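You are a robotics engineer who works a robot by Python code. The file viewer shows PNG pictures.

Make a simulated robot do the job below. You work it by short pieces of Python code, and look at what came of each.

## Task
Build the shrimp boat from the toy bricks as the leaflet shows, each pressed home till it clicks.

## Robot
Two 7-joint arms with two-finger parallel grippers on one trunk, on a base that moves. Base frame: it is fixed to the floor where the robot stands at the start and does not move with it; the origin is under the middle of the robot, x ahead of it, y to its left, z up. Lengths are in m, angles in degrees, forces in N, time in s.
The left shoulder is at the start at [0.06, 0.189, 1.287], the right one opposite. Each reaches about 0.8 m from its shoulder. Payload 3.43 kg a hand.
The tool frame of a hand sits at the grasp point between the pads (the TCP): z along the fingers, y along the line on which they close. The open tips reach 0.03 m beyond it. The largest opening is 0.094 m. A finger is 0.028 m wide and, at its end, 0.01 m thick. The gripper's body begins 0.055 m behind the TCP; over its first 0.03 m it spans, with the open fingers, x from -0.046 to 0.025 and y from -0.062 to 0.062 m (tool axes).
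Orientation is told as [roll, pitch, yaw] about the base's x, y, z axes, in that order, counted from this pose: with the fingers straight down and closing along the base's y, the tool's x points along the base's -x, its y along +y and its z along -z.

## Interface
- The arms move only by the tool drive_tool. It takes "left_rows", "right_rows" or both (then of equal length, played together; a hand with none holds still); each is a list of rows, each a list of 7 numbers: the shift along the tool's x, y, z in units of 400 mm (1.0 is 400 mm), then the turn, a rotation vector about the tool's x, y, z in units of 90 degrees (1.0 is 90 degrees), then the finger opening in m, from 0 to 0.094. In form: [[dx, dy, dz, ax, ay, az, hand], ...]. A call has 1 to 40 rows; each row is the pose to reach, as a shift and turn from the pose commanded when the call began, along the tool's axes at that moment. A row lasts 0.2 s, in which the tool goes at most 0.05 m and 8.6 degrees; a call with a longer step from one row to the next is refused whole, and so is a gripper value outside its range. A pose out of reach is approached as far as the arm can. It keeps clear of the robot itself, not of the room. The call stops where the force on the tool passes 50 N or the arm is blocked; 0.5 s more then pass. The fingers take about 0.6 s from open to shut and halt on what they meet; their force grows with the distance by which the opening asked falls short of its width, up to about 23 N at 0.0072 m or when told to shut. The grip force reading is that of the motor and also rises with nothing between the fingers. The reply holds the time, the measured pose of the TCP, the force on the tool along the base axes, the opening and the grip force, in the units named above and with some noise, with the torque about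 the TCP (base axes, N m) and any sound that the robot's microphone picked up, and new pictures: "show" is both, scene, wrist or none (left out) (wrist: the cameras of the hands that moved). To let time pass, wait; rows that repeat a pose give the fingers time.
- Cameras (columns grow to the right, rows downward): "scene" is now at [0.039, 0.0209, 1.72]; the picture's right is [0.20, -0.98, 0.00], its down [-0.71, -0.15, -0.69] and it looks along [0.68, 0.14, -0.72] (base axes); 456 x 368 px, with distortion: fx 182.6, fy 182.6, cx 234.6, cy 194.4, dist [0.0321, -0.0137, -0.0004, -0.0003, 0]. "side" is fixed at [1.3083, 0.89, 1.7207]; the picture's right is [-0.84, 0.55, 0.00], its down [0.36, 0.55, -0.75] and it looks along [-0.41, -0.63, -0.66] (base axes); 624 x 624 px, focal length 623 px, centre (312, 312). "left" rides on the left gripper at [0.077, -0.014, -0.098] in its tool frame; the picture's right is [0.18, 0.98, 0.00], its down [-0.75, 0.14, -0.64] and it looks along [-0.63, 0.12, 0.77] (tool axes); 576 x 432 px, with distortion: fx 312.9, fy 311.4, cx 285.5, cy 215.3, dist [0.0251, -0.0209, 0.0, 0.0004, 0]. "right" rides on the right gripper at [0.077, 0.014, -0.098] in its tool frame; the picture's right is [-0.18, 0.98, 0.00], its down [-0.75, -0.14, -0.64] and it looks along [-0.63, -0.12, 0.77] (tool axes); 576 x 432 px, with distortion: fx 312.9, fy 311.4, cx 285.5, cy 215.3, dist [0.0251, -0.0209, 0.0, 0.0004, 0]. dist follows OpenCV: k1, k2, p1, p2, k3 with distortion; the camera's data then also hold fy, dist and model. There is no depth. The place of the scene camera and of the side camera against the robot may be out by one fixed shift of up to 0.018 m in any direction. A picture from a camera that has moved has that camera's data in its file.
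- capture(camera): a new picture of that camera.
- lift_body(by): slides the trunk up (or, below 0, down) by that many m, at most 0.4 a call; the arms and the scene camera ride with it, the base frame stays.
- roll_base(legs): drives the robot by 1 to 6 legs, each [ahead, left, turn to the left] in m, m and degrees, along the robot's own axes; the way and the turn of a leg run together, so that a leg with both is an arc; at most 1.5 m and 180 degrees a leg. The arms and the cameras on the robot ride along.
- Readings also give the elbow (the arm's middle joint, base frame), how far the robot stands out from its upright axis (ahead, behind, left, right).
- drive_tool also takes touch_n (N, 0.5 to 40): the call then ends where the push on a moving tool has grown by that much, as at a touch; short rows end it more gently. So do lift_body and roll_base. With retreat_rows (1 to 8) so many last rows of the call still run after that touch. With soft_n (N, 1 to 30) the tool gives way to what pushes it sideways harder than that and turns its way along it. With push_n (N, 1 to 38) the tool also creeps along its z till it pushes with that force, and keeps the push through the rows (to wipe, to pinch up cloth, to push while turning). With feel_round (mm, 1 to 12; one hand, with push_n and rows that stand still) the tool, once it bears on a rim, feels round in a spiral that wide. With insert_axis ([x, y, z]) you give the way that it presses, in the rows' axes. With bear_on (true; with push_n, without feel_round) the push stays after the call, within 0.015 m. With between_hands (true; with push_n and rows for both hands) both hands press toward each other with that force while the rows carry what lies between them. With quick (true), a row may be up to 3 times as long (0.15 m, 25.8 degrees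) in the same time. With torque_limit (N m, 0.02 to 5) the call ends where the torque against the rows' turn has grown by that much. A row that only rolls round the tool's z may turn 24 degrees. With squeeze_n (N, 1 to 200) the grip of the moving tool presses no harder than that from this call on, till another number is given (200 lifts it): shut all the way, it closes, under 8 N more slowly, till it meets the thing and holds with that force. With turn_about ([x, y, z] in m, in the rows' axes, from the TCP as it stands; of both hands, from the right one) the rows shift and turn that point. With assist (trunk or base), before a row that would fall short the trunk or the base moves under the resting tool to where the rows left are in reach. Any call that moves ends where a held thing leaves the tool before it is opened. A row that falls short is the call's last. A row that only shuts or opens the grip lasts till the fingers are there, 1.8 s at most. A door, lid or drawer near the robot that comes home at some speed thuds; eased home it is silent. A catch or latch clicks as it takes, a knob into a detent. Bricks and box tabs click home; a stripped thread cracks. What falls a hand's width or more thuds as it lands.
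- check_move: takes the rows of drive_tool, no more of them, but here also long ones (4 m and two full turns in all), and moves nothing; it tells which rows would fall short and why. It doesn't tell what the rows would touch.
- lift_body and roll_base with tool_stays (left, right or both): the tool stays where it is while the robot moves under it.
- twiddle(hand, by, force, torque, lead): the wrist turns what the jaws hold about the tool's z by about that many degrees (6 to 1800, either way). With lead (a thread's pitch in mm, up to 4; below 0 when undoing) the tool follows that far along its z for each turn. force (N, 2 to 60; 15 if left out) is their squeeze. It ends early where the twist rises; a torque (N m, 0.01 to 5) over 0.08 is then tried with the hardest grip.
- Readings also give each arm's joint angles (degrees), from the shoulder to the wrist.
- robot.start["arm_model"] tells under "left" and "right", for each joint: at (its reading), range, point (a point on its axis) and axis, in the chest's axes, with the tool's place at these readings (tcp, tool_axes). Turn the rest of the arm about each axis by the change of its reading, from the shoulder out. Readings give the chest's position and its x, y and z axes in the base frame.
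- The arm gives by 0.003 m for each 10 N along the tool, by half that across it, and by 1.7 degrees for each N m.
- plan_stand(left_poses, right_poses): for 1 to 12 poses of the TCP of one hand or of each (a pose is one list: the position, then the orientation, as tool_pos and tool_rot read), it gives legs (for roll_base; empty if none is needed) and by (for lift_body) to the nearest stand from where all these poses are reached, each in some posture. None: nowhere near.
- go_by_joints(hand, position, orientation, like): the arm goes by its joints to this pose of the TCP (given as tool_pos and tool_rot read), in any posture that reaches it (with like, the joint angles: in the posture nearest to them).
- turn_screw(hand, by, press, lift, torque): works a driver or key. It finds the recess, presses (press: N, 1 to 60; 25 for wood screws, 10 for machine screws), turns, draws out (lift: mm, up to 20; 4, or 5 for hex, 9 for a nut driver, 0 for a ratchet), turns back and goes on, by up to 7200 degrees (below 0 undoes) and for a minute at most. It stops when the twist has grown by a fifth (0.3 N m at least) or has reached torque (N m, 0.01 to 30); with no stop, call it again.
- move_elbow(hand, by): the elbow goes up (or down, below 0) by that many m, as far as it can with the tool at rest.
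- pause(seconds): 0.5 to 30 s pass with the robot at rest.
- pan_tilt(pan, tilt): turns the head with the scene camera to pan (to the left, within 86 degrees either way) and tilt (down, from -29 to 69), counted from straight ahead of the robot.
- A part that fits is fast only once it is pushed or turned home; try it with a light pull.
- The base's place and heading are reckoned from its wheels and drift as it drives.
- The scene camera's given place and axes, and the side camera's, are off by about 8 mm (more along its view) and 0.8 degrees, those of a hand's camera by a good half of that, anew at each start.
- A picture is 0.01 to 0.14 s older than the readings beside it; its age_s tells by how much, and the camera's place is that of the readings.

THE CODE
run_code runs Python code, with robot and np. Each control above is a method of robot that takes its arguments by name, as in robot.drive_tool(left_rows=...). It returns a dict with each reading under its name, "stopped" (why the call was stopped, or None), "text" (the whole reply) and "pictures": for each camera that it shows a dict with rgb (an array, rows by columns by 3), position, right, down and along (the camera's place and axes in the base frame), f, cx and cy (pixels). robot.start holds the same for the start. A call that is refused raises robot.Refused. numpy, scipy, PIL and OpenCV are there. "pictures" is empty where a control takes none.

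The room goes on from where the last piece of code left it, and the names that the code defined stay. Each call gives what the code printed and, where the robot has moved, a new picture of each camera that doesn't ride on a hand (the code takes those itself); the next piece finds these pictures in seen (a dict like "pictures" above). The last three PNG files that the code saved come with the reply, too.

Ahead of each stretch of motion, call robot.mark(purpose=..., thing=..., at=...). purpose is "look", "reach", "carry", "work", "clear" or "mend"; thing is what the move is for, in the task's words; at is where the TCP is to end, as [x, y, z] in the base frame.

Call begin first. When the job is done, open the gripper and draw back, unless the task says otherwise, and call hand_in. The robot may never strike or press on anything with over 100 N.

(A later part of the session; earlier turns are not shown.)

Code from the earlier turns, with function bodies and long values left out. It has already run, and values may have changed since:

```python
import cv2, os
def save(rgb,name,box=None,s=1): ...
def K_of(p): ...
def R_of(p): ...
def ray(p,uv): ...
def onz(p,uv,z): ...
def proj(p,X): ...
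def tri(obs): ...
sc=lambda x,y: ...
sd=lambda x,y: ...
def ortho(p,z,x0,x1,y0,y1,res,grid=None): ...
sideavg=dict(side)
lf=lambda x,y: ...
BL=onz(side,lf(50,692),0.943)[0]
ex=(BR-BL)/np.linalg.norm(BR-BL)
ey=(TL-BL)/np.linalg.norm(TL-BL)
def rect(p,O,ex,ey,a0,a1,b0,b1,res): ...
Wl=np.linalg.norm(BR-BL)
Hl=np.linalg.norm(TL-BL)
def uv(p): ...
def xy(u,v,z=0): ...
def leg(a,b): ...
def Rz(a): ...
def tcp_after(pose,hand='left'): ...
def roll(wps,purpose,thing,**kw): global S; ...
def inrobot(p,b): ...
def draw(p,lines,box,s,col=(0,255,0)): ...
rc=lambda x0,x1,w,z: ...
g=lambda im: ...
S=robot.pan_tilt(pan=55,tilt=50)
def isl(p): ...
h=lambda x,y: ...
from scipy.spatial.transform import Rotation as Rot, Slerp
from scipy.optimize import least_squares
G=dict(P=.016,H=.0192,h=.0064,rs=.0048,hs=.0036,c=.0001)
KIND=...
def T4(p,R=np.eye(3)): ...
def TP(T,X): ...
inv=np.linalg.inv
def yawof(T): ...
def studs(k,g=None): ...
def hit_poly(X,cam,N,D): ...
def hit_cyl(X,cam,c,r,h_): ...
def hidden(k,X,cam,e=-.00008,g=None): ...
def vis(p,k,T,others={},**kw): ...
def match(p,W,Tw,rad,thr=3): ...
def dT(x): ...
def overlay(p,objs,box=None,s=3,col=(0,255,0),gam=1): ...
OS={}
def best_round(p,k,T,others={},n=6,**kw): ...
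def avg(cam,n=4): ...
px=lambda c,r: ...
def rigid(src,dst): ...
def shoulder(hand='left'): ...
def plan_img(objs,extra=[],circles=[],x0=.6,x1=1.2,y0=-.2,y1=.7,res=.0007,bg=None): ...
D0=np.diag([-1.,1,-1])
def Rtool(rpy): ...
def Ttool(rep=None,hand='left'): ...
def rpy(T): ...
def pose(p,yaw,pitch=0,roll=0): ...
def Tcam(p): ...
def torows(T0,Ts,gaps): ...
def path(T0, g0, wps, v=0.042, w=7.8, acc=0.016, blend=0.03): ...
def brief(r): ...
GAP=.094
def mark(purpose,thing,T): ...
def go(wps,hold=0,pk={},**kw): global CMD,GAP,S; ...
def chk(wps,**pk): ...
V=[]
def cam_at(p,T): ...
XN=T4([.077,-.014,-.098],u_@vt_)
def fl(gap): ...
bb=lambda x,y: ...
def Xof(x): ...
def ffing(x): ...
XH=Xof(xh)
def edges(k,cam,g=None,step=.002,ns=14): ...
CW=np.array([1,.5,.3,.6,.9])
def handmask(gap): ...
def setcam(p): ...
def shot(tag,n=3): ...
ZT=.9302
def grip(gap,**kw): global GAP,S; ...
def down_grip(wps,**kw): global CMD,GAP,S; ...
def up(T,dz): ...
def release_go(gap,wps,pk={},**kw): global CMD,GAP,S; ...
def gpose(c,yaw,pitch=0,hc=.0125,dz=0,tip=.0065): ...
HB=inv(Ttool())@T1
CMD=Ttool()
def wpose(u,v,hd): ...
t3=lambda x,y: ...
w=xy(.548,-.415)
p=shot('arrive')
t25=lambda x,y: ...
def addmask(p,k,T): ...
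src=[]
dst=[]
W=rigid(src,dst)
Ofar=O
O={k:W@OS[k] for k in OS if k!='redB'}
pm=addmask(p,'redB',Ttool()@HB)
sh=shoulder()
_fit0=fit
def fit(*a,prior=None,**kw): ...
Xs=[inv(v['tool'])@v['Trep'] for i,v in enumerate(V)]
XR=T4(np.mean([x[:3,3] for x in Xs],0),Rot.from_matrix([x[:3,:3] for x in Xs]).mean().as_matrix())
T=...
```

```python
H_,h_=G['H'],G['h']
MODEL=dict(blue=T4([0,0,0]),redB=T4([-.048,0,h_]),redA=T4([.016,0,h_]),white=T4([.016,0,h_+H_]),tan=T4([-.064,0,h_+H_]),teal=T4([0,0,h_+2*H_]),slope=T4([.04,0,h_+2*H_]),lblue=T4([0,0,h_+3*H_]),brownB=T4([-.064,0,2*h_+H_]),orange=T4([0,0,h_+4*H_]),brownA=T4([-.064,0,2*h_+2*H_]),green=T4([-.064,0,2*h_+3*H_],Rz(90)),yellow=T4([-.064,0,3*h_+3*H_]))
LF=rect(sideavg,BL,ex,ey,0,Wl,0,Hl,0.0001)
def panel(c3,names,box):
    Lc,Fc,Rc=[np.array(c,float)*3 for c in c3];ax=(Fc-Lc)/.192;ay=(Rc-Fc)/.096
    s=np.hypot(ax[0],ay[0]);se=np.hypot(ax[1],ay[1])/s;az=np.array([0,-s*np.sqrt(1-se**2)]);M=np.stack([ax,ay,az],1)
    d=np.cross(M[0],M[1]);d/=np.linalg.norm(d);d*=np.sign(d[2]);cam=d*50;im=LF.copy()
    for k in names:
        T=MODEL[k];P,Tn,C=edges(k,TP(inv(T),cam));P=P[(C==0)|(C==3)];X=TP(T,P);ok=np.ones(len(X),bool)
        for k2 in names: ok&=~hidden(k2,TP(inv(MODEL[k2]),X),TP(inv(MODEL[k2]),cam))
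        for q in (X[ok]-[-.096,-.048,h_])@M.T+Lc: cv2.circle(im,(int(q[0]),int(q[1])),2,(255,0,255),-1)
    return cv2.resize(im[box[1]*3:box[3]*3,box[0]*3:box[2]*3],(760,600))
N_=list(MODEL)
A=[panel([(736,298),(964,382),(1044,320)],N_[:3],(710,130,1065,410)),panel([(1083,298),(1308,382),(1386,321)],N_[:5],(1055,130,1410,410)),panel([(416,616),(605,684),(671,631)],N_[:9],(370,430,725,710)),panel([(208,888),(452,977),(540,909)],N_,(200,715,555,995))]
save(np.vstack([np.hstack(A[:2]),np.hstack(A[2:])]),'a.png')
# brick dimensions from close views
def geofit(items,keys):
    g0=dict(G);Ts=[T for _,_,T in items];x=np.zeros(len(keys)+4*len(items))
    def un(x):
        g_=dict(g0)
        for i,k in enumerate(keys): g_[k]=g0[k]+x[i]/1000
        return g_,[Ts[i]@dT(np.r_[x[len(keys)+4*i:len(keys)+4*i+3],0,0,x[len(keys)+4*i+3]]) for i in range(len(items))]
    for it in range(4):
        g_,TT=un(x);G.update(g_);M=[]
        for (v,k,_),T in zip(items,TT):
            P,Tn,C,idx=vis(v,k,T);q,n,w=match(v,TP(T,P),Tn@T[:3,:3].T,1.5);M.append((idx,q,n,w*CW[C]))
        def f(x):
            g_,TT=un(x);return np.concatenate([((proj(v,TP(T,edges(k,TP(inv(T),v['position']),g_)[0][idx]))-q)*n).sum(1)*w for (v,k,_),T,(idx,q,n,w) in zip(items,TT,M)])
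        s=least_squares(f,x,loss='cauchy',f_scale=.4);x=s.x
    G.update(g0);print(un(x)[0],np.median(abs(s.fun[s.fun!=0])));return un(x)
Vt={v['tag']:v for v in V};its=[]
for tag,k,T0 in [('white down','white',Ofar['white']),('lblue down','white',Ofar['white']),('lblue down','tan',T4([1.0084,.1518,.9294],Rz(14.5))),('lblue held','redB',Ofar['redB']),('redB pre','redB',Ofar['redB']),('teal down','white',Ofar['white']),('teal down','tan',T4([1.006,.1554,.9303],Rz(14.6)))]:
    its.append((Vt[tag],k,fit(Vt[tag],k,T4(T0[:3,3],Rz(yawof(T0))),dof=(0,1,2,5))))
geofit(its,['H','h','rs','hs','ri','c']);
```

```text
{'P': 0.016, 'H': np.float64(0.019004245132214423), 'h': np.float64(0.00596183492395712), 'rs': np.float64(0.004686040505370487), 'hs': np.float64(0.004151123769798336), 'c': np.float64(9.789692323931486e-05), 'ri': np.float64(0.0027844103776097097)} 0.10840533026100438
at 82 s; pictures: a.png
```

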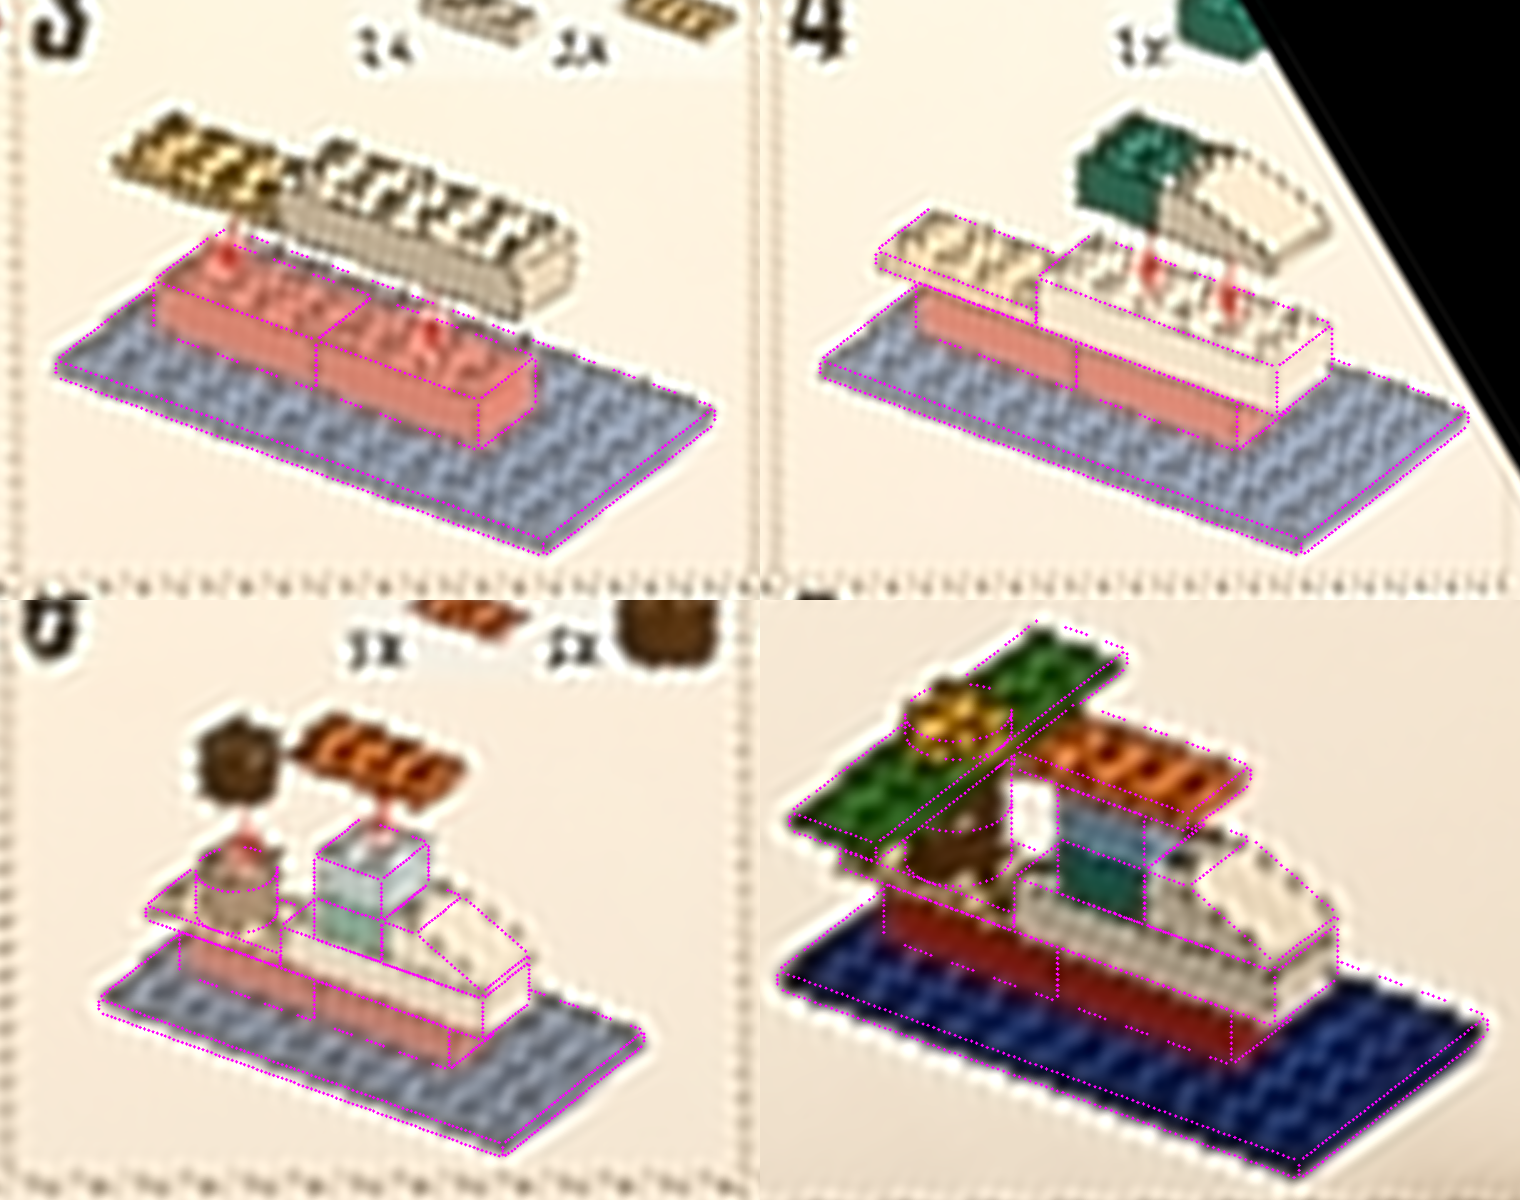

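```python
G.update(rs=.0047,hs=.0041,ri=.0028);ZT=.9295
def shot(tag,n=4):
    p=avg('left',n);p['Trep']=Tcam(p);A=p['Trep']@inv(XR);B=Ttool()
    p['tool']=T4(.65*A[:3,3]+.35*B[:3,3],Rot.from_matrix([A[:3,:3],B[:3,:3]]).mean([.65,.35]).as_matrix())
    p['gap']=S['left_finger_gap'];p['tag']=tag;p['S']=S;p['cmd']=CMD.copy();V.append(p);return setcam(p)
BUILT=['blue'];TB=O['blue'].copy()
def e6(T): return np.r_[T[:3,3]*1000,Rot.from_matrix(T[:3,:3]).as_euler('xyz',degrees=True)].round(2)
def asm(): return {k:MODEL[k] for k in BUILT}
def world(): return {**O,**{k:TB@MODEL[k] for k in BUILT}}
def canon(HB,k,yaw=0):
    # pick the symmetric pose whose x axis runs with the hand's heading
    if k=='slope': return HB
    c=[HB@T4([0,0,0],Rz(a)) for a in ((0,90,180,270) if KIND[k][0]==2 else (0,180))]
    return min(c,key=lambda T:abs((yawof(T4([0,0,0],D0)@T)-yaw+180)%360-180))
def measure(k,tag,rads=(6,4,3,2),pic=True,p=None):
    global HB,TB,CMD,PM
    p=p or shot(tag);Tt=p['tool'];CMD=Tt.copy()
    Th=fit(p,k,Tt@HB,dof=range(6),rads=(3,2,1.5,1.2),prior=np.array([.3,.3,.3,2,1,1]));i1=fit.info;HB=inv(Tt)@Th
    pm=addmask(p,k,Th)
    T=fit(pm,asm(),T4(TB[:3,3],Rz(yawof(TB))),rads=rads,dof=(0,1,5));T=fit(pm,asm(),T,dof=(0,1,2,5),rads=(2,1.5,1.2));i2=fit.info
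    T6=fit(pm,asm(),T,dof=range(6),rads=(1.5,1.2));TB=T;PM=pm;p['TB']=T;p['TB6']=T6;p['HB']=HB;p['held']=k;p['built']=list(BUILT)
    print(' in hand',e6(T4([0,0,0],D0)@HB),i1['n'],i1['mad']);print(' plate',e6(T),i2['n'],i2['mad'],' 6dof',e6(T6))
    print(' REL',e6(inv(T@MODEL[k])@Th),' 6dof',e6(inv(T6@MODEL[k])@Th))
    if pic: save(overlay(p,{**{j:TB@MODEL[j] for j in BUILT},k:Th},(90,0,490,300),3.5,gam=.75),'l.png')
    return p
HB=canon(HB,'redB');CMD=p['tool'].copy()
def target(k,dz): return TB@MODEL[k]@T4([0,0,dz])@inv(HB)
Tp=target('redB',.012);print(rpy(Tp))
mark('carry','red 2x4 brick',Tp)
go([(up(Tp,.05),0),(Tp,0)],pk=dict(acc=.012))
p=measure('redB','redB hover')
```

```text
[-0.1    0.     3.375]
t 83.9 stop None pos [0.8097, 0.0596, 0.9844] rot [0.0, -0.1, 3.4] F [0.3, -0.2, -0.4] tq [-0.04, 0.02, 0.01] gap 0.0311 gf 23.2 q [47.7, 28.7, 37.3, 111.6, 0.7, 2.3, -49.4] chest [0.5914, -0.3547, 1.2869]
   >> left joints allow a turn about the tool's z of: [280.0, -360.0]
   rows 8 err mm [ 1.  -1.5  2.1]
 in hand [ -1.85  -0.07 -35.56   0.09  -0.01  -0.07] 256 0.208
 plate [855.58  64.31 928.87   0.     0.     3.56] 633 0.252  6dof [855.64  64.31 929.    -0.11  -0.21   3.55]
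 REL [ 0.98 -1.71 13.58  0.09 -0.1  -0.28]  6dof [ 1.   -1.75 13.61  0.2   0.12 -0.27]
at 84 s; pictures: scene, side, l.png
```

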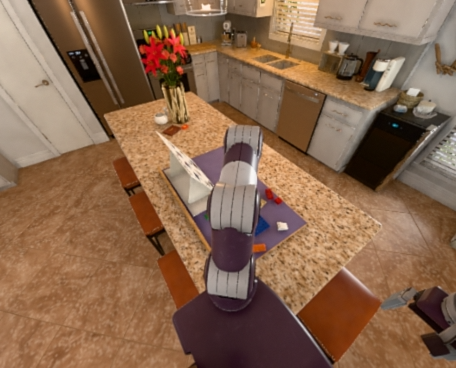

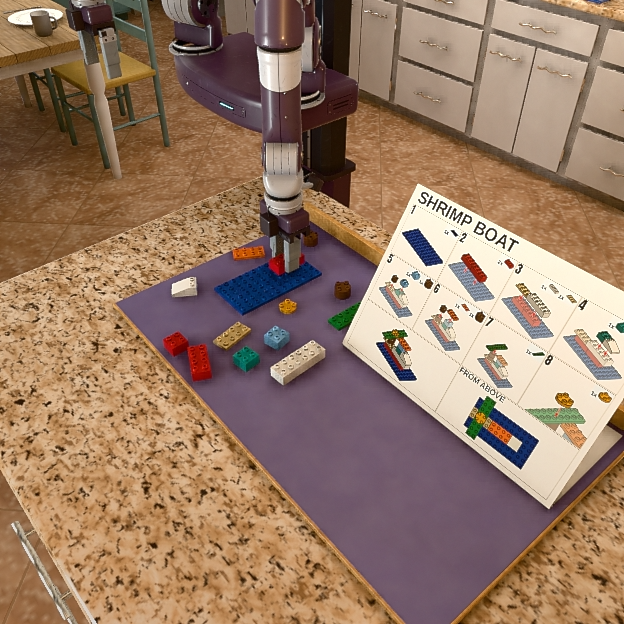

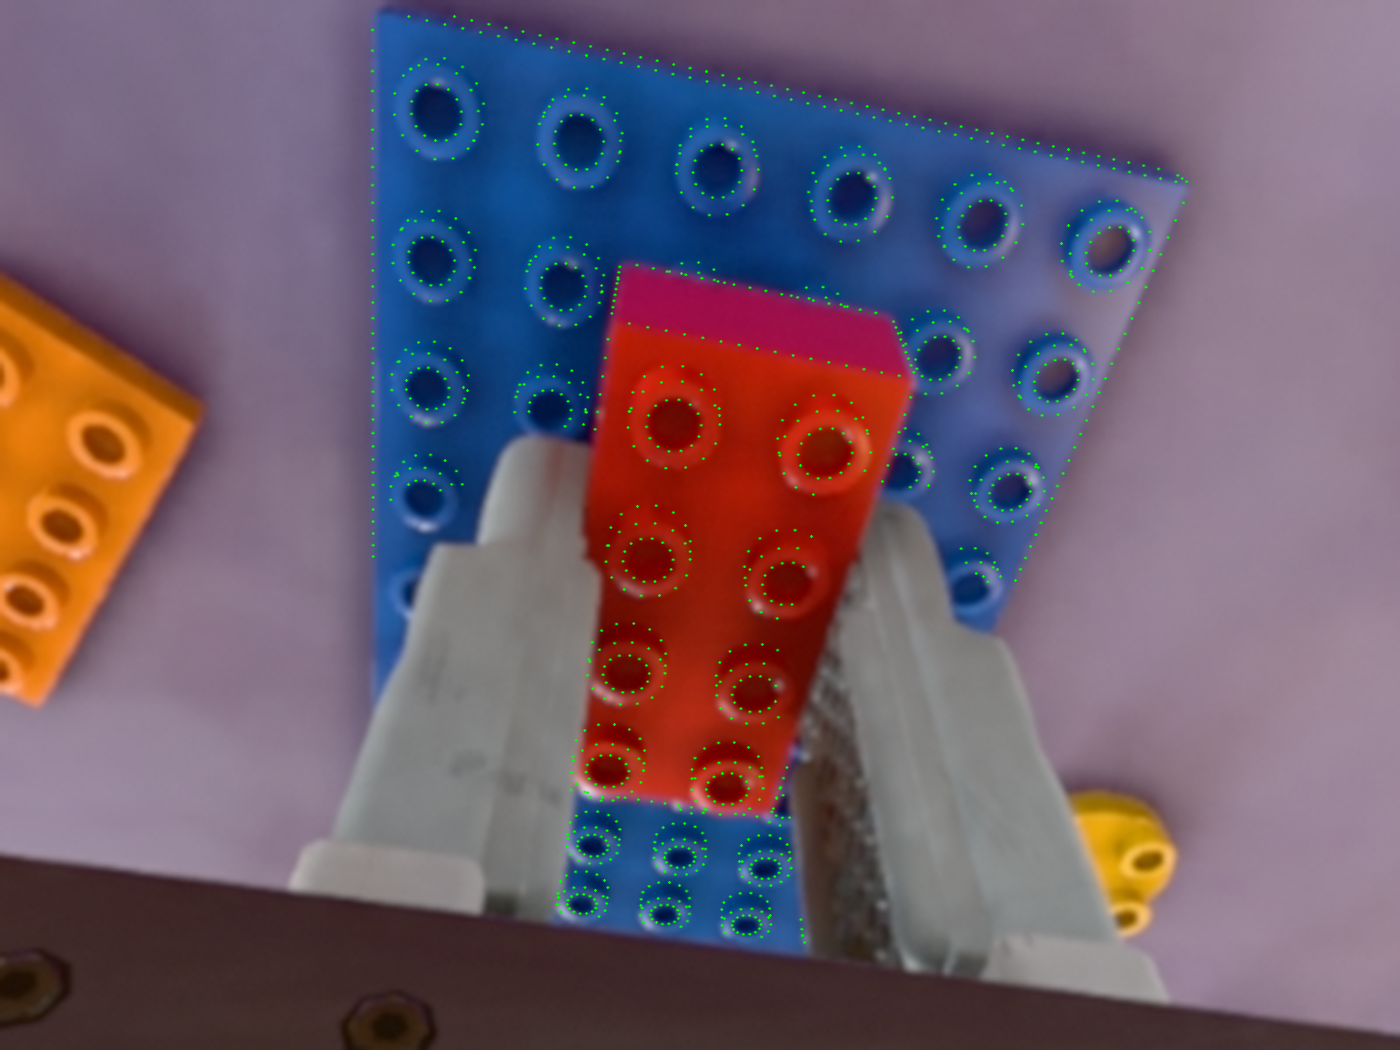

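```python
def target_flat(k,dz,off=(0,0)):
    # shift and yaw only
    Th=CMD@HB;Tt=TB@MODEL[k]@T4([off[0],off[1],dz]);dy=(yawof(Tt)-yawof(Th)+180)%360-180
    return T4(Tt[:3,3])@T4([0,0,0],Rz(dy))@T4(-Th[:3,3])@CMD
def steps(Ts,gap=None,**kw):
    global S,CMD,GAP
    gap=GAP if gap is None else gap
    S=robot.drive_tool(left_rows=torows(CMD,Ts,[gap]*len(Ts)),**kw);brief(S);GAP=gap;CMD=Ts[-1] if S['stopped'] is None and 'push_n' not in kw else Ttool();return S
T=target_flat('redB',.005)
mark('carry','red 2x4 brick',T)
steps([up(T,.003),T])
p=measure('redB','redB low',rads=(4,3,2))
```

```text
t 84.8 stop None pos [0.8085, 0.0612, 0.9753] rot [-0.2, 0.0, 3.9] F [1.0, 0.0, 2.1] tq [-0.02, 0.02, -0.03] gap 0.0311 gf 23.2 q [48.2, 28.4, 41.2, 107.9, 0.7, 2.5, -49.3] chest [0.5909, -0.3553, 1.2878]
   >> left joints allow a turn about the tool's z of: [280.0, -360.0]
 in hand [ -1.84  -0.06 -35.56   0.06  -0.05  -0.06] 257 0.21
 plate [855.4   63.68 928.7    0.     0.     3.65] 572 0.274  6dof [855.46  63.69 928.84  -0.05  -0.21   3.65]
 REL [-0.27  0.25  4.37  0.01 -0.05  0.19]  6dof [-0.29  0.24  4.41  0.06  0.17  0.2 ]
at 85 s; pictures: scene, side, l.png
```

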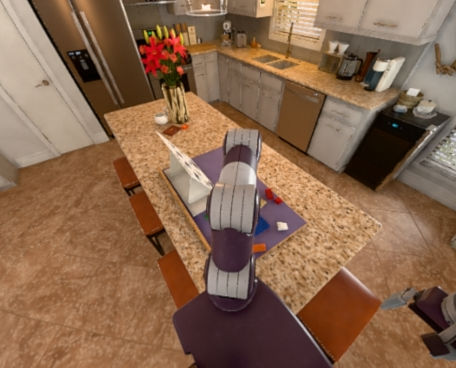

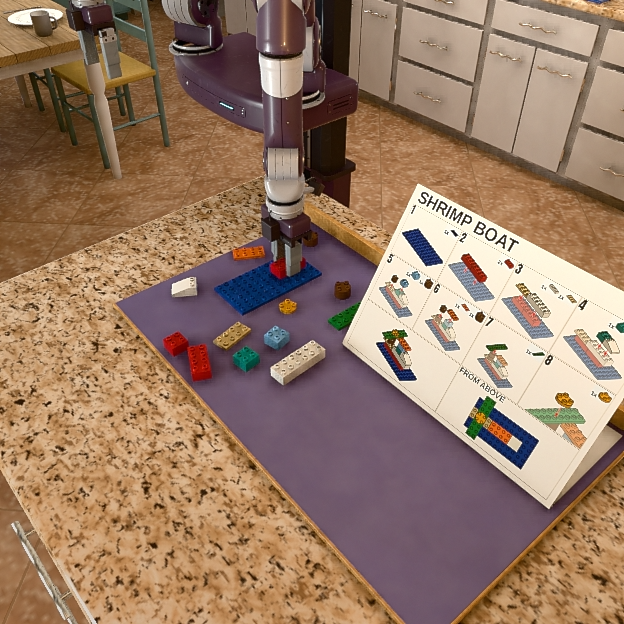

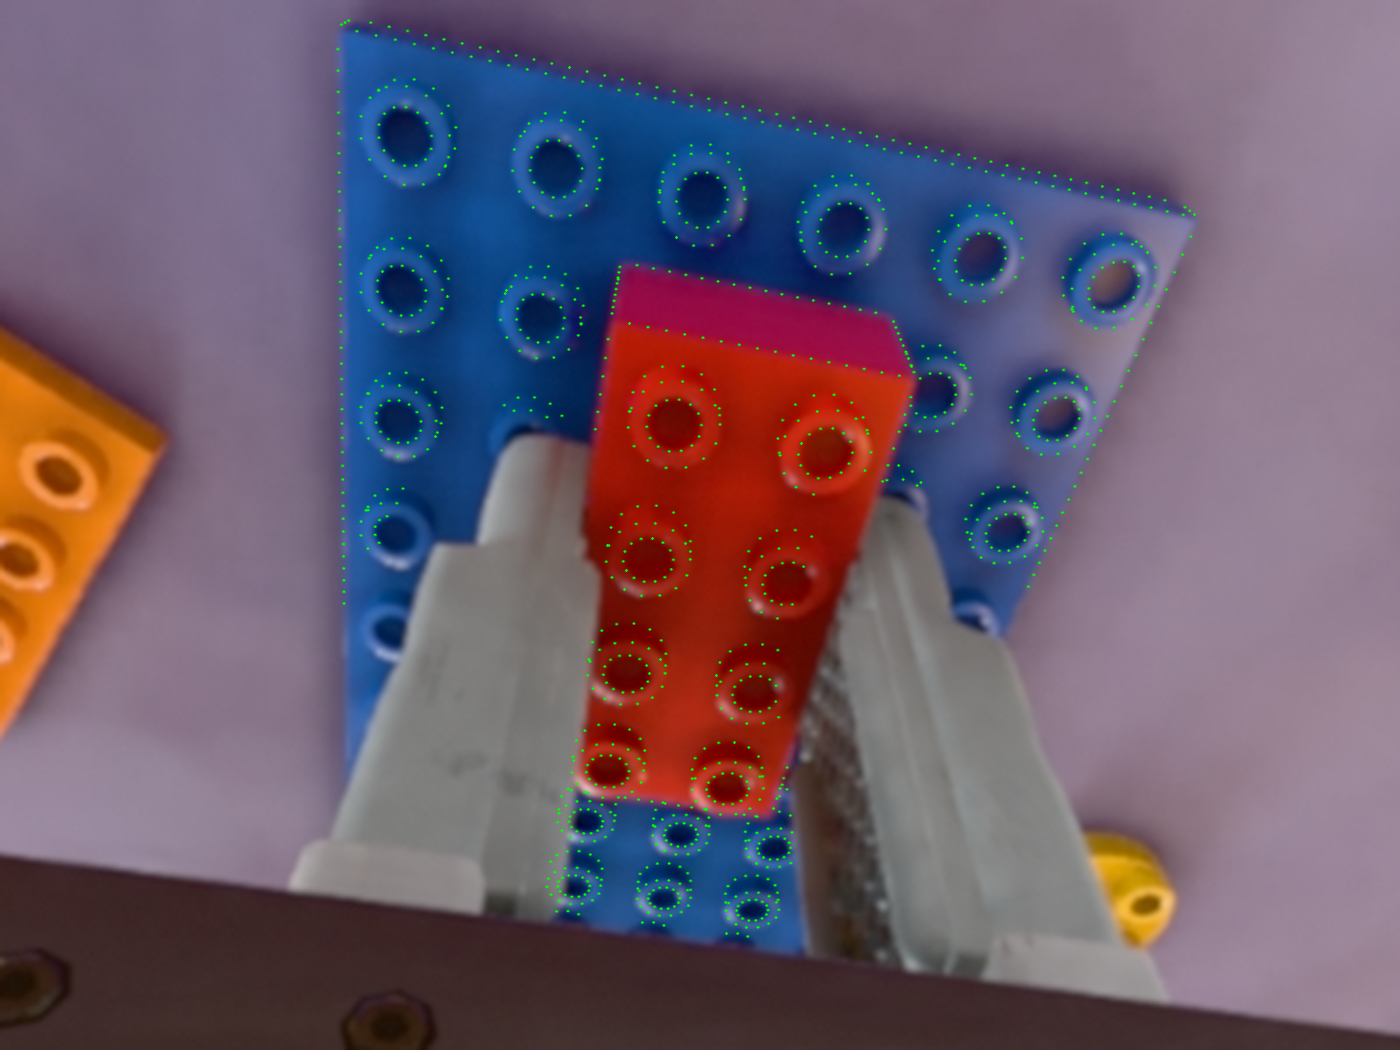

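```python
T=target_flat('redB',0)
mark('work','red 2x4 brick',T)
steps([up(CMD,-d) for d in (.002,.004,.006,.008,.010,.011,.011)],touch_n=26)
p=measure('redB','redB pressed',rads=(5,3,2))
```

```text
t 86.8 stop stopped in row 7 (left hand): the force on the tool changed by as much as was asked; the commanded pose now lies on the row's line, as far along as the tool got pos [0.8102, 0.0634, 0.9728] rot [0.0, 0.0, 3.8] F [0.6, -0.4, 2.7] tq [-0.08, 0.13, 0.03] gap 0.0311 gf 23.3 q [48.2, 24.4, 48.0, 102.8, 0.0, 4.8, -48.7] chest [0.5917, -0.3564, 1.2845]
   >> left joints allow a turn about the tool's z of: [280.0, -360.0]
   >> stopped in row 7 (left hand): the force on the tool changed by as much as was asked; the commanded pose now lies on the row's line, as far along as the tool got
 in hand [ -1.82  -0.11 -35.56  -0.06  -0.08  -0.1 ] 261 0.193
 plate [856.07  64.52 929.2    0.     0.     3.62] 399 0.535  6dof [856.11  64.56 929.45   0.33  -0.22   3.65]
 REL [-0.23  1.99  1.26 -0.07 -0.04  0.16]  6dof [-0.23  2.01  1.18 -0.4   0.17  0.14]
at 87 s; pictures: scene, side, l.png
```

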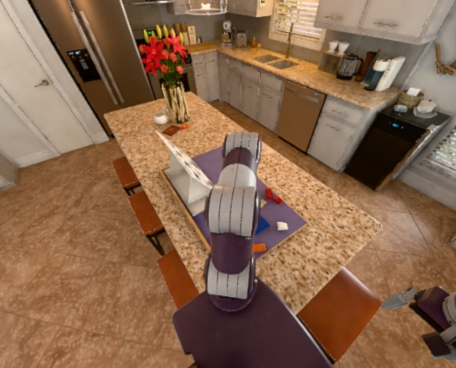

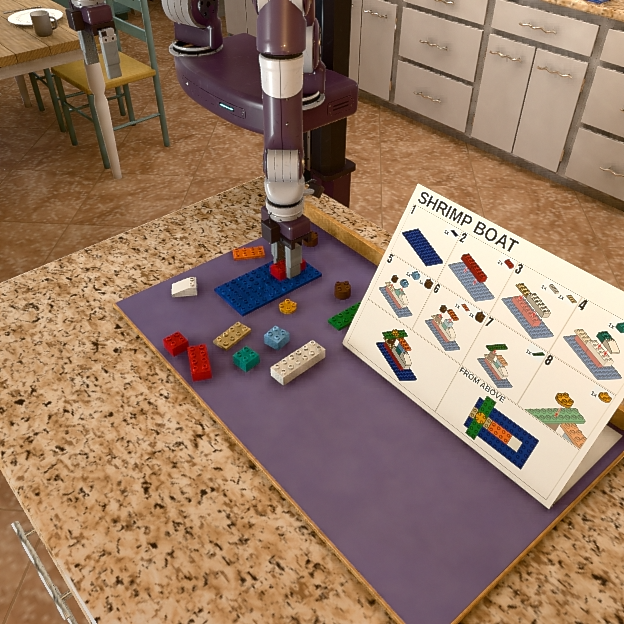

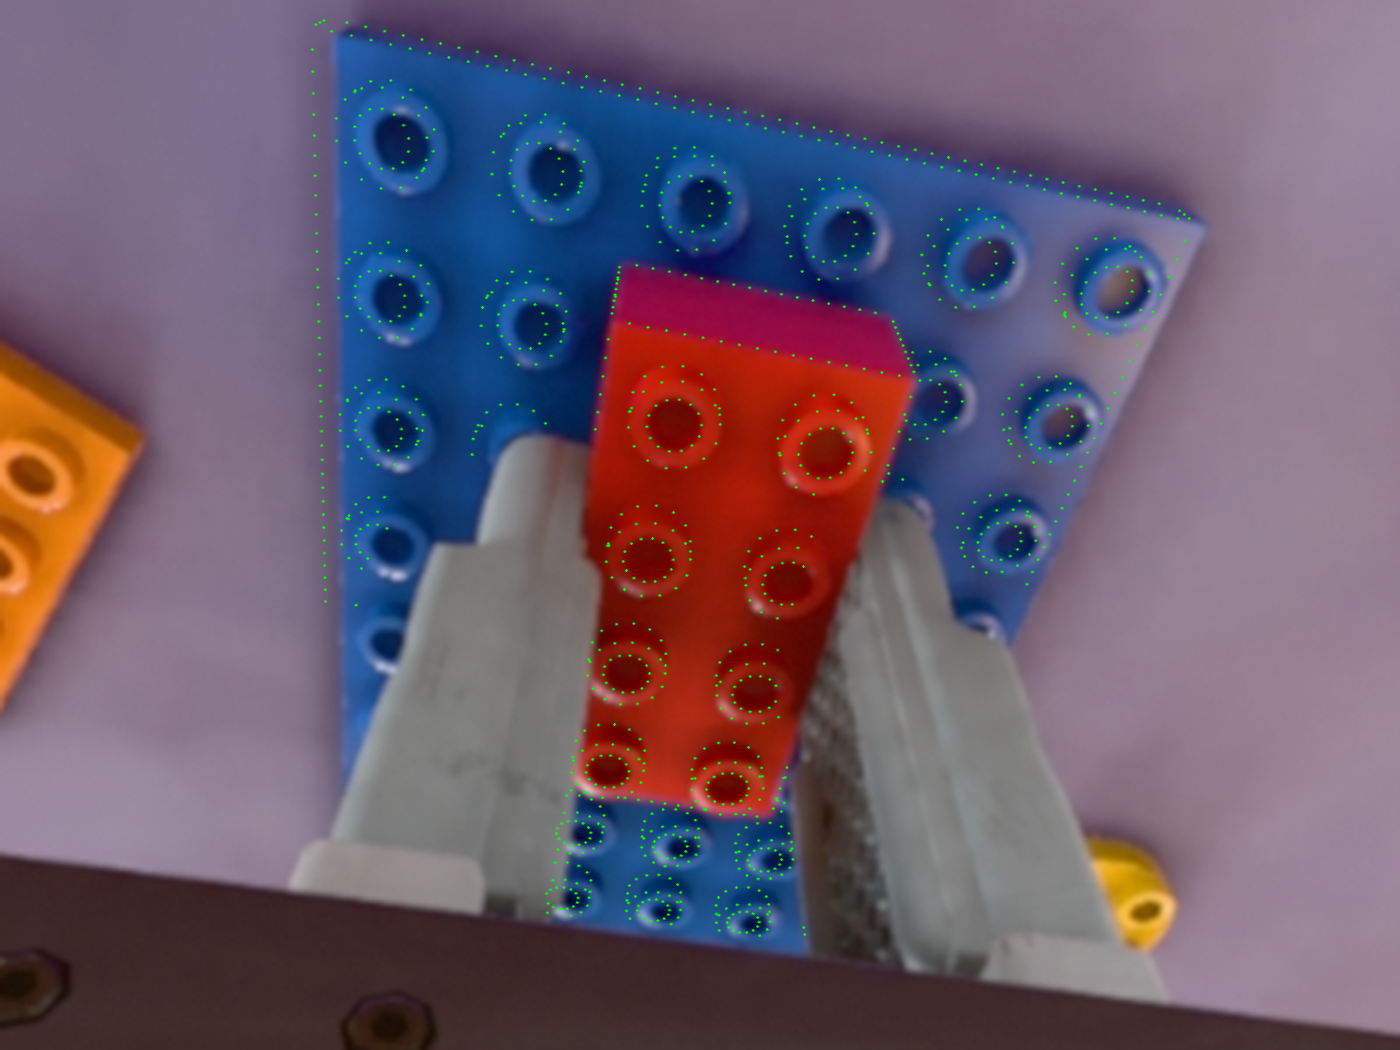

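```python
def score(p,objs,T,others={}):
    if isinstance(objs,str): objs={objs:np.eye(4)}
    oth=dict(others);oth.update({k:T@o for k,o in objs.items()});tot=0;n=0
    for k,o in objs.items():
        P,Tn,C,_=vis(p,k,T@o,oth)
        if len(P)<2: continue
        X=TP(T@o,P);q,nn,w=match(p,X,Tn@(T@o)[:3,:3].T,1.5);tot+=(CW[C]*w*np.exp(-((q-proj(p,X))**2).sum(1)/.6)).sum();n+=CW[C].sum()
    return tot/max(n,1)
def search(p,objs,T,others={},rng=.005,st=.0005,yaws=(0,)):
    if isinstance(objs,str): objs={objs:np.eye(4)}
    oth=dict(others);oth.update({k:T@o for k,o in objs.items()});Ps=[];Ts_=[];Cs=[]
    for k,o in objs.items():
        P,Tn,C,_=vis(p,k,T@o,oth);Ps.append(TP(o,P));Ts_.append(Tn@o[:3,:3].T);Cs.append(C)
    P=np.vstack(Ps);Tn=np.vstack(Ts_);w=CW[np.concatenate(Cs)]
    sm=cv2.GaussianBlur(np.asarray(p['rgb'],np.float32),(0,0),.9);gx=cv2.Sobel(sm,cv2.CV_32F,1,0)/8;gy=cv2.Sobel(sm,cv2.CV_32F,0,1)/8;best=(-1,T)
    g1=np.arange(-rng,rng+1e-6,st);DX,DY=[a.ravel() for a in np.meshgrid(g1,g1)]
    for y in yaws:
        T1=T@T4([0,0,0],Rz(y));X=TP(T1,P);q=proj(p,X);t=proj(p,X+1e-4*Tn@T1[:3,:3].T)-q;t/=np.linalg.norm(t,axis=1,keepdims=True)+1e-12
        jx=(proj(p,X+[1e-3,0,0])-proj(p,X-[1e-3,0,0]))/2e-3;jy=(proj(p,X+[0,1e-3,0])-proj(p,X-[0,1e-3,0]))/2e-3
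        Q=(q[None]+DX[:,None,None]*jx[None]+DY[:,None,None]*jy[None]).astype(np.float32)
        gn=np.linalg.norm(-t[None,:,1:2]*cv2.remap(gx,Q[...,0],Q[...,1],cv2.INTER_LINEAR)+t[None,:,0:1]*cv2.remap(gy,Q[...,0],Q[...,1],cv2.INTER_LINEAR),axis=2)
        s=(np.minimum(gn,25)**.8*w).sum(1);i=s.argmax()
        if s[i]>best[0]: best=(s[i],T4([DX[i],DY[i],0])@T1)
    return best[1]
def locate(p,objs,T,others={},rng=.005,yaws=(-1,0,1),zs=(-.0015,0,.0015),zp=.3):
    res=[]
    for dz in zs:
        T1=search(p,objs,T4([T[0,3],T[1,3],T[2,3]+dz],Rz(yawof(T))),others,rng,yaws=yaws)
        T1=fit(p,objs,T1,others,dof=(0,1,2,5),rads=(2,1.5,1.2),prior=np.array([0,0,zp,0,0,0]));res.append((score(p,objs,T1,others),T1,fit.info))
    s,T1,fit.info=max(res,key=lambda a:a[0]);fit.info['score']=round(s,2);return T1
def measure(k,tag,pic=True,p=None,rng=.005):
    global HB,TB,CMD,PM
    p=p or shot(tag);Tt=p['tool'];CMD=Tt.copy()
    Th=fit(p,k,Tt@HB,dof=range(6),rads=(3,2,1.5,1.2),prior=np.array([.3,.3,.3,2,1,1]));i1=fit.info;HB=inv(Tt)@Th
    pm=addmask(p,k,Th)
    T=locate(pm,asm(),TB,rng=rng);i2=fit.info
    T6=fit(pm,asm(),T,dof=range(6),rads=(1.5,1.2));TB=T;PM=pm;p['TB']=T;p['TB6']=T6;p['HB']=HB;p['held']=k;p['built']=list(BUILT)
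    print(' in hand',e6(T4([0,0,0],D0)@HB),i1['n'],i1['mad']);print(' plate',e6(T),i2['n'],i2['mad'],i2['score'],' 6dof',e6(T6))
    p['rel']=e6(inv(T@MODEL[k])@Th);print(' REL',p['rel'],' 6dof',e6(inv(T6@MODEL[k])@Th))
    if pic: save(overlay(p,{**{j:TB@MODEL[j] for j in BUILT},k:Th},(90,0,490,300),3,gam=.75),'l.png')
    return p
p=measure('redB','',p=p)
```

```text
in hand [ -1.82  -0.19 -35.55  -0.25  -0.1   -0.13] 269 0.202
 plate [855.89  66.67 929.08   0.     0.     3.76] 608 0.272 0.68  6dof [855.97  66.67 929.27  -0.07  -0.27   3.76]
 REL [-0.18 -0.13  1.39 -0.26 -0.06 -0.  ]  6dof [-0.22 -0.15  1.43 -0.19  0.21  0.  ]
at 87 s; pictures: l.png
```

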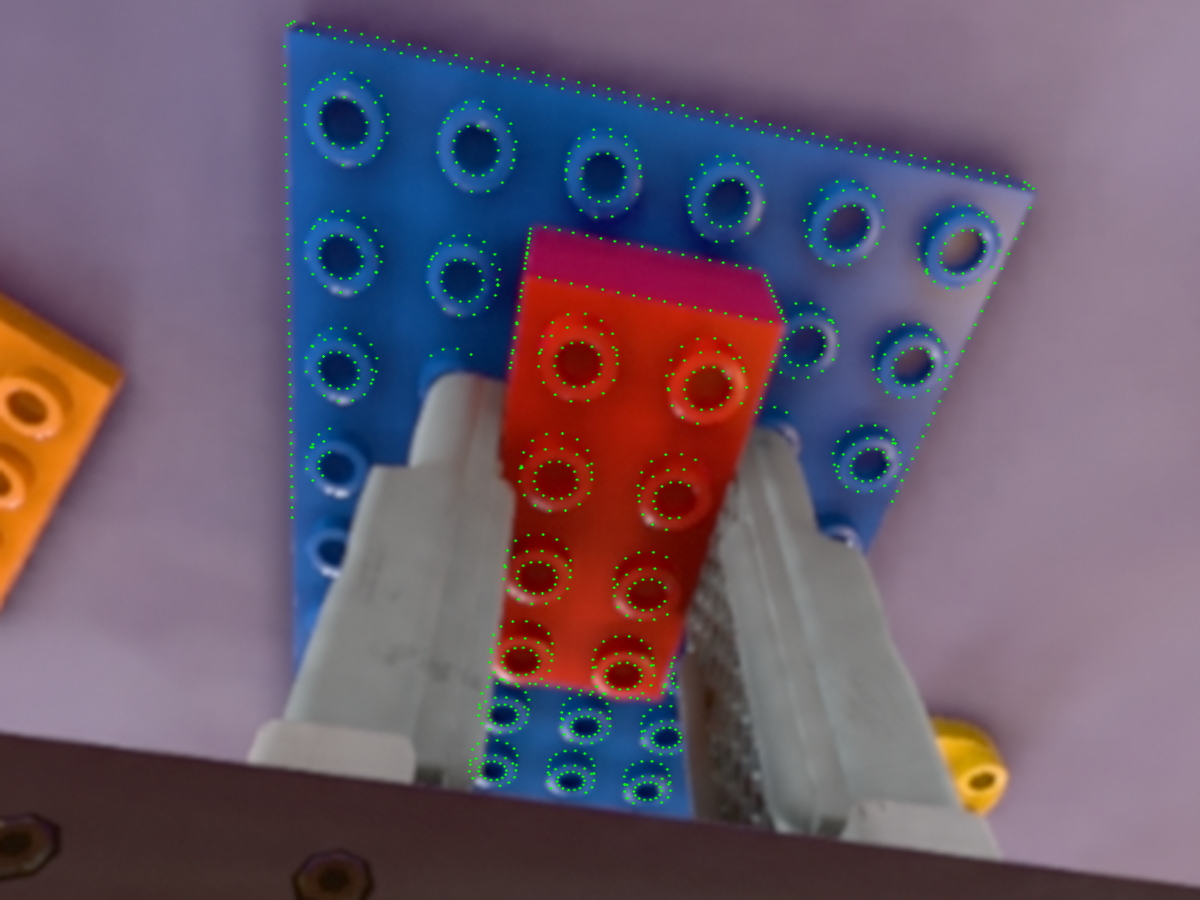

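```python
dX=np.array([.0014,0,-.0024]);XH[:3,3]+=dX;HB=T4(dX)@HB;dW=CMD[:3,:3]@dX;TB=T4(dW)@TB;ZT+=.002
for k in O: O[k]=T4(dW)@O[k]
T=T4([-.003,0,.005])@CMD
mark('mend','red 2x4 brick',T)
Ts=[CMD,CMD,T,T,T];S=robot.drive_tool(left_rows=torows(CMD,Ts,[.038,.038,.038,.038,0]));brief(S)
HB=inv(T)@CMD@HB;CMD=T
p=shot('redB regrip');HB=inv(p['tool'])@locate(p,'redB',p['tool']@HB,rng=.003)
p=measure('redB','',p=p)
```

```text
t 88.5 stop None pos [0.8051, 0.0638, 0.9737] rot [-0.1, 0.0, 3.8] F [-0.3, -1.4, 0.8] tq [-0.05, -0.03, -0.03] gap 0.0305 gf 23.1 q [48.7, 23.7, 48.0, 103.5, 0.4, 4.9, -49.6] chest [0.5918, -0.356, 1.2848]
   >> left_mean force: [-0.27, -0.1, 0.46]
   >> left joints allow a turn about the tool's z of: [280.0, -360.0]
 in hand [  0.25  -0.13 -36.11  -0.02  -0.1   -0.13] 264 0.176
 plate [854.4   66.09 931.19   0.     0.     3.6 ] 615 0.265 0.69  6dof [854.48  66.11 931.37  -0.05  -0.27   3.6 ]
 REL [-0.25 -0.13  1.47 -0.09 -0.09  0.08]  6dof [-0.3  -0.14  1.52 -0.04  0.18  0.08]
at 89 s; pictures: scene, side, l.png
```

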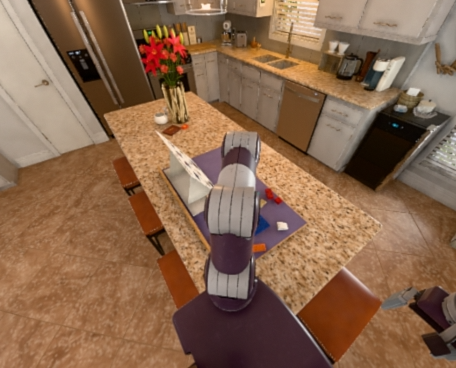

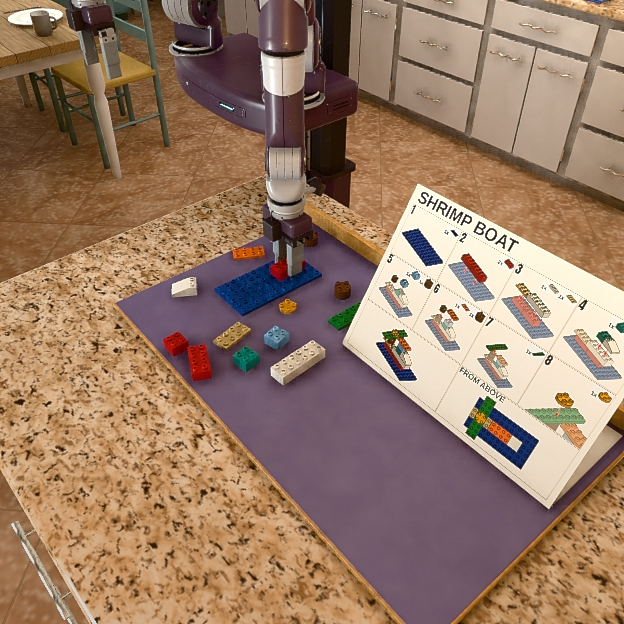

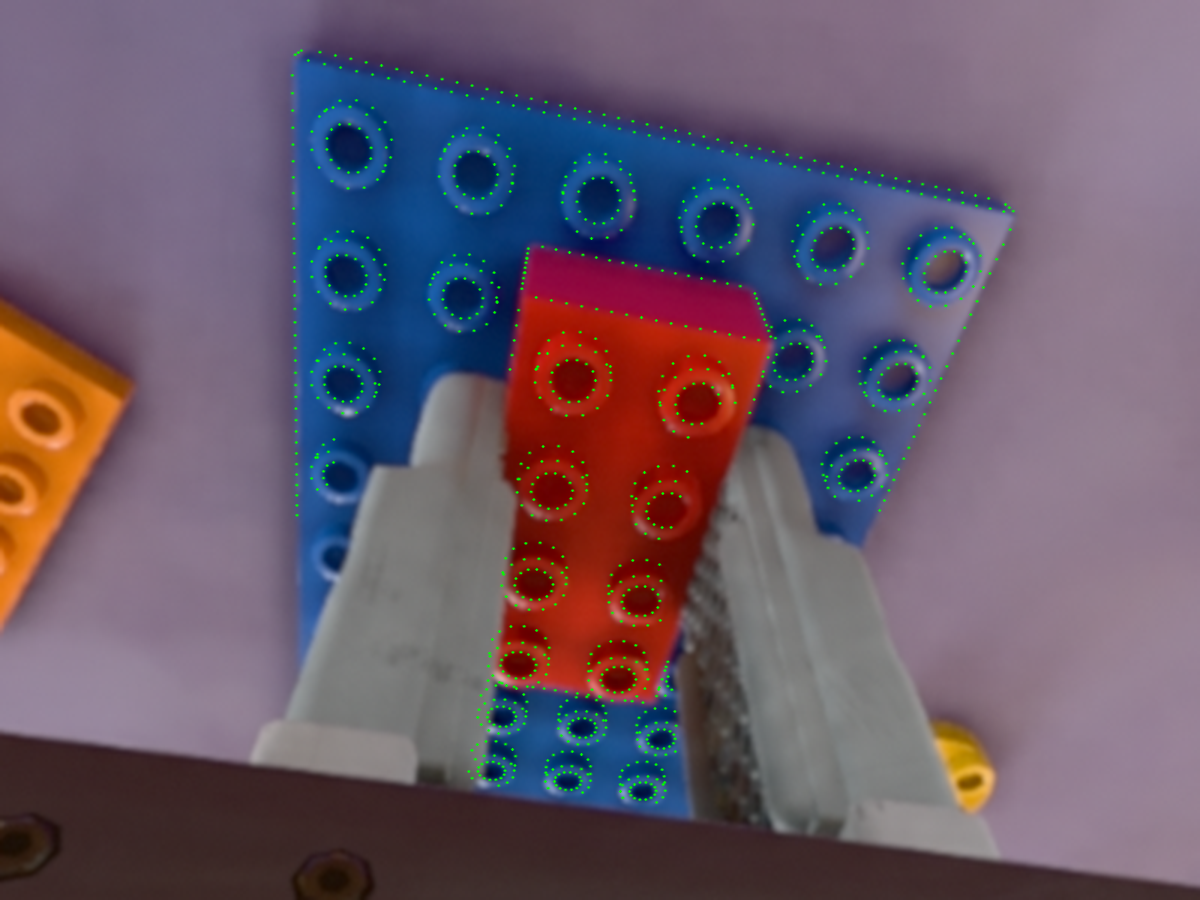

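```python
mark('work','red 2x4 brick',up(CMD,-.0015))
steps([CMD]*4,push_n=26)
p=measure('redB','redB pressed2')
```

```text
t 89.5 stop None pos [0.8061, 0.0646, 0.9746] rot [0.1, 0.0, 3.8] F [0.3, 0.5, 24.8] tq [-0.01, 0.11, -0.01] gap 0.0305 gf 23.2 q [48.7, 24.2, 48.0, 103.0, -1.0, 4.7, -48.2] chest [0.5905, -0.3578, 1.2856]
   >> left_mean force: [-0.48, 0.73, 17.9]
   >> left joints allow a turn about the tool's z of: [280.0, -360.0]
   >> heard: click
 in hand [  0.29  -0.15 -36.11  -0.18  -0.09  -0.18] 276 0.196
 plate [854.86  66.69 931.48   0.     0.     3.64] 614 0.268 0.71  6dof [854.96  66.73 931.65   0.01  -0.27   3.65]
 REL [-0.2  -0.1   0.51 -0.04 -0.1   0.05]  6dof [-0.27 -0.11  0.57 -0.05  0.18  0.03]
at 90 s; pictures: scene, side, l.png
```

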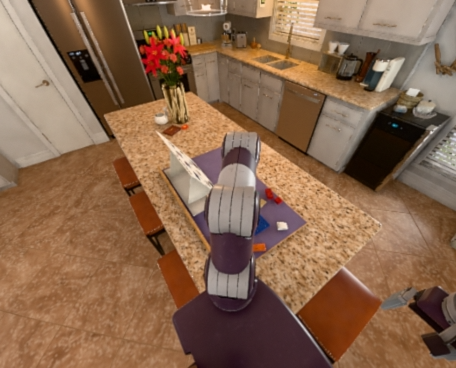

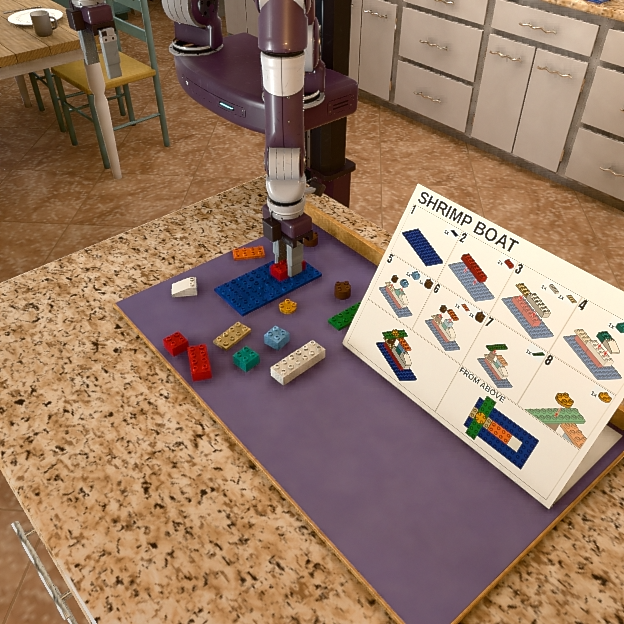

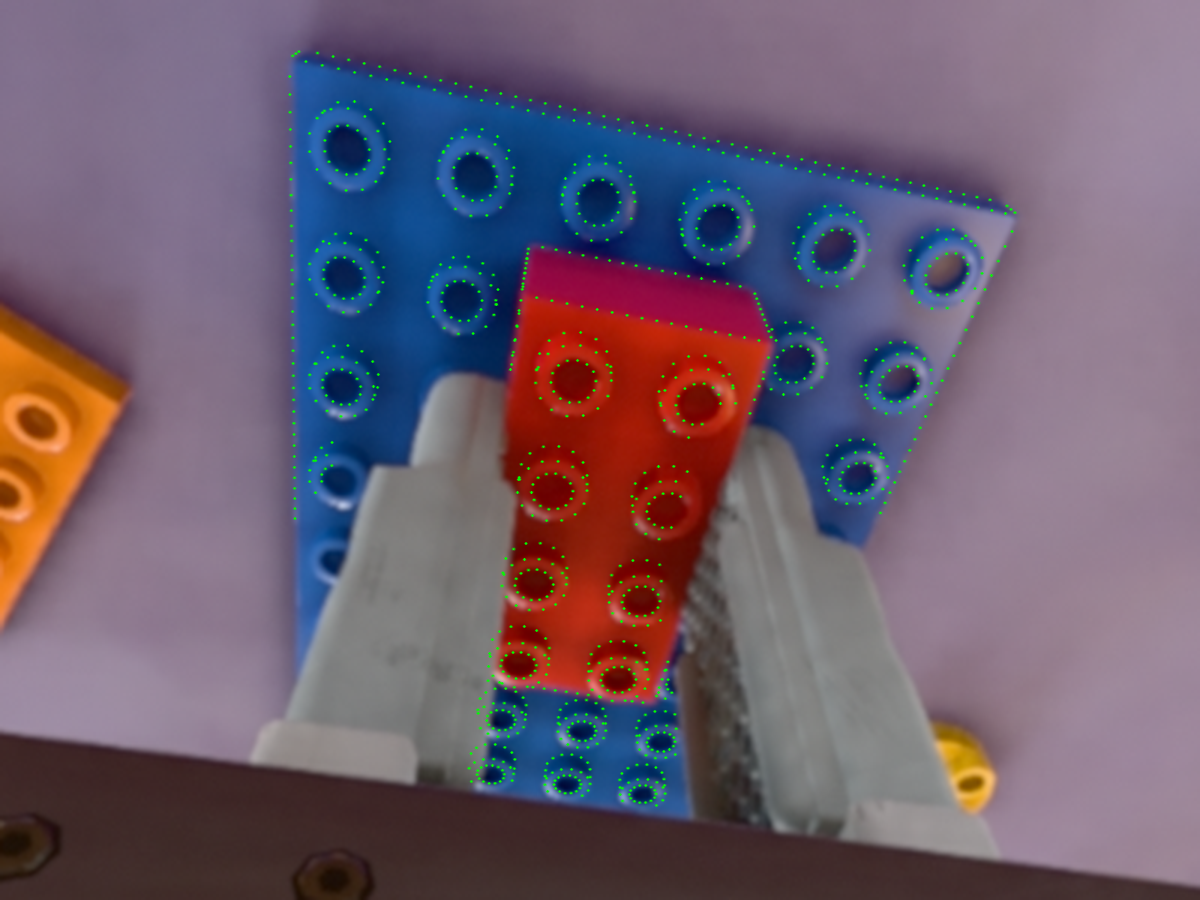

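```python
BUILT.append('redB');ZT=.9314
for k in ['redA','red22','tan','slope']: O[k]=T4([-.001,.0005,0])@O[k]
O['teal']=T4(O['teal'][:3,3],Rz(12))
for k in O: O[k][2,3]=ZT
print(e6(O['redA']),np.linalg.norm((O['redA'][:3,3]-shoulder())[:2]))
Tp=pose(O['redA'][:3,3]+[0,0,.07],yawof(O['redA']))
wp=[(up(CMD,.05),.044),(T4([-.015,-.012,.02])@Tp,.046),(Tp,.046)]
Ts,gs=path(CMD,GAP,wp+[(up(Tp,-.032),.046)]);c=robot.check_move(left_rows=torows(CMD,Ts,gs));print(c['text'])
def pre(k,tag='',rng=.006,yaws=(-3,0,3),pic=True):
    global CMD
    p=shot(k+' pre'+tag);CMD=p['tool'].copy();Wd=world()
    O[k]=locate(p,k,T4([O[k][0,3],O[k][1,3],ZT],O[k][:3,:3]),Wd,rng=rng,yaws=yaws,zs=(0,),zp=1.);print(' ',k,e6(O[k]),fit.info,'in tool',e6(T4([0,0,0],D0)@inv(CMD)@O[k]))
    if pic: save(overlay(p,world(),(0,0,576,320),2.4,gam=.8),'l.png')
    return p
if 'every row' in c['text']:
    mark('reach','second red 2x4 brick',Tp)
    release_go(.044,wp)
    p=pre('redA')
```

```text
[1070.71  186.83  931.4     0.      0.     69.14] 0.5601792135936327
every row is in reach
t 94.1 stop None pos [1.0694, 0.1863, 0.9898] rot [-0.1, 0.3, 69.1] F [0.3, 0.5, 0.1] tq [0.03, 0.02, 0.01] gap 0.0467 gf 0.0 q [34.6, 72.1, 10.5, 41.8, 0.2, 55.8, 30.0] chest [0.5916, -0.3543, 1.2854]
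   >> left joints allow a turn about the tool's z of: [200.0, -140.0]
   err mm [ -1.3  -0.5 -11.6]
  redA [1070.88  187.55  930.32    0.      0.     69.03] {'n': 335, 'mad': 0.189, 'x': array([ 0.73,  0.1 , -1.08,  0.  ,  0.  , -0.11]), 'score': np.float64(0.78)} in tool [  1.92  -0.31 -58.09   0.07  -0.35  -0.1 ]
code12:75: RuntimeWarning: invalid value encountered in cast
  ok&=~p['mask'][np.clip(q[:,1].round().astype(int),0,Hh-1),np.clip(q[:,0].round().astype(int),0,Ww-1)]
at 94 s; pictures: scene, side, l.png
```

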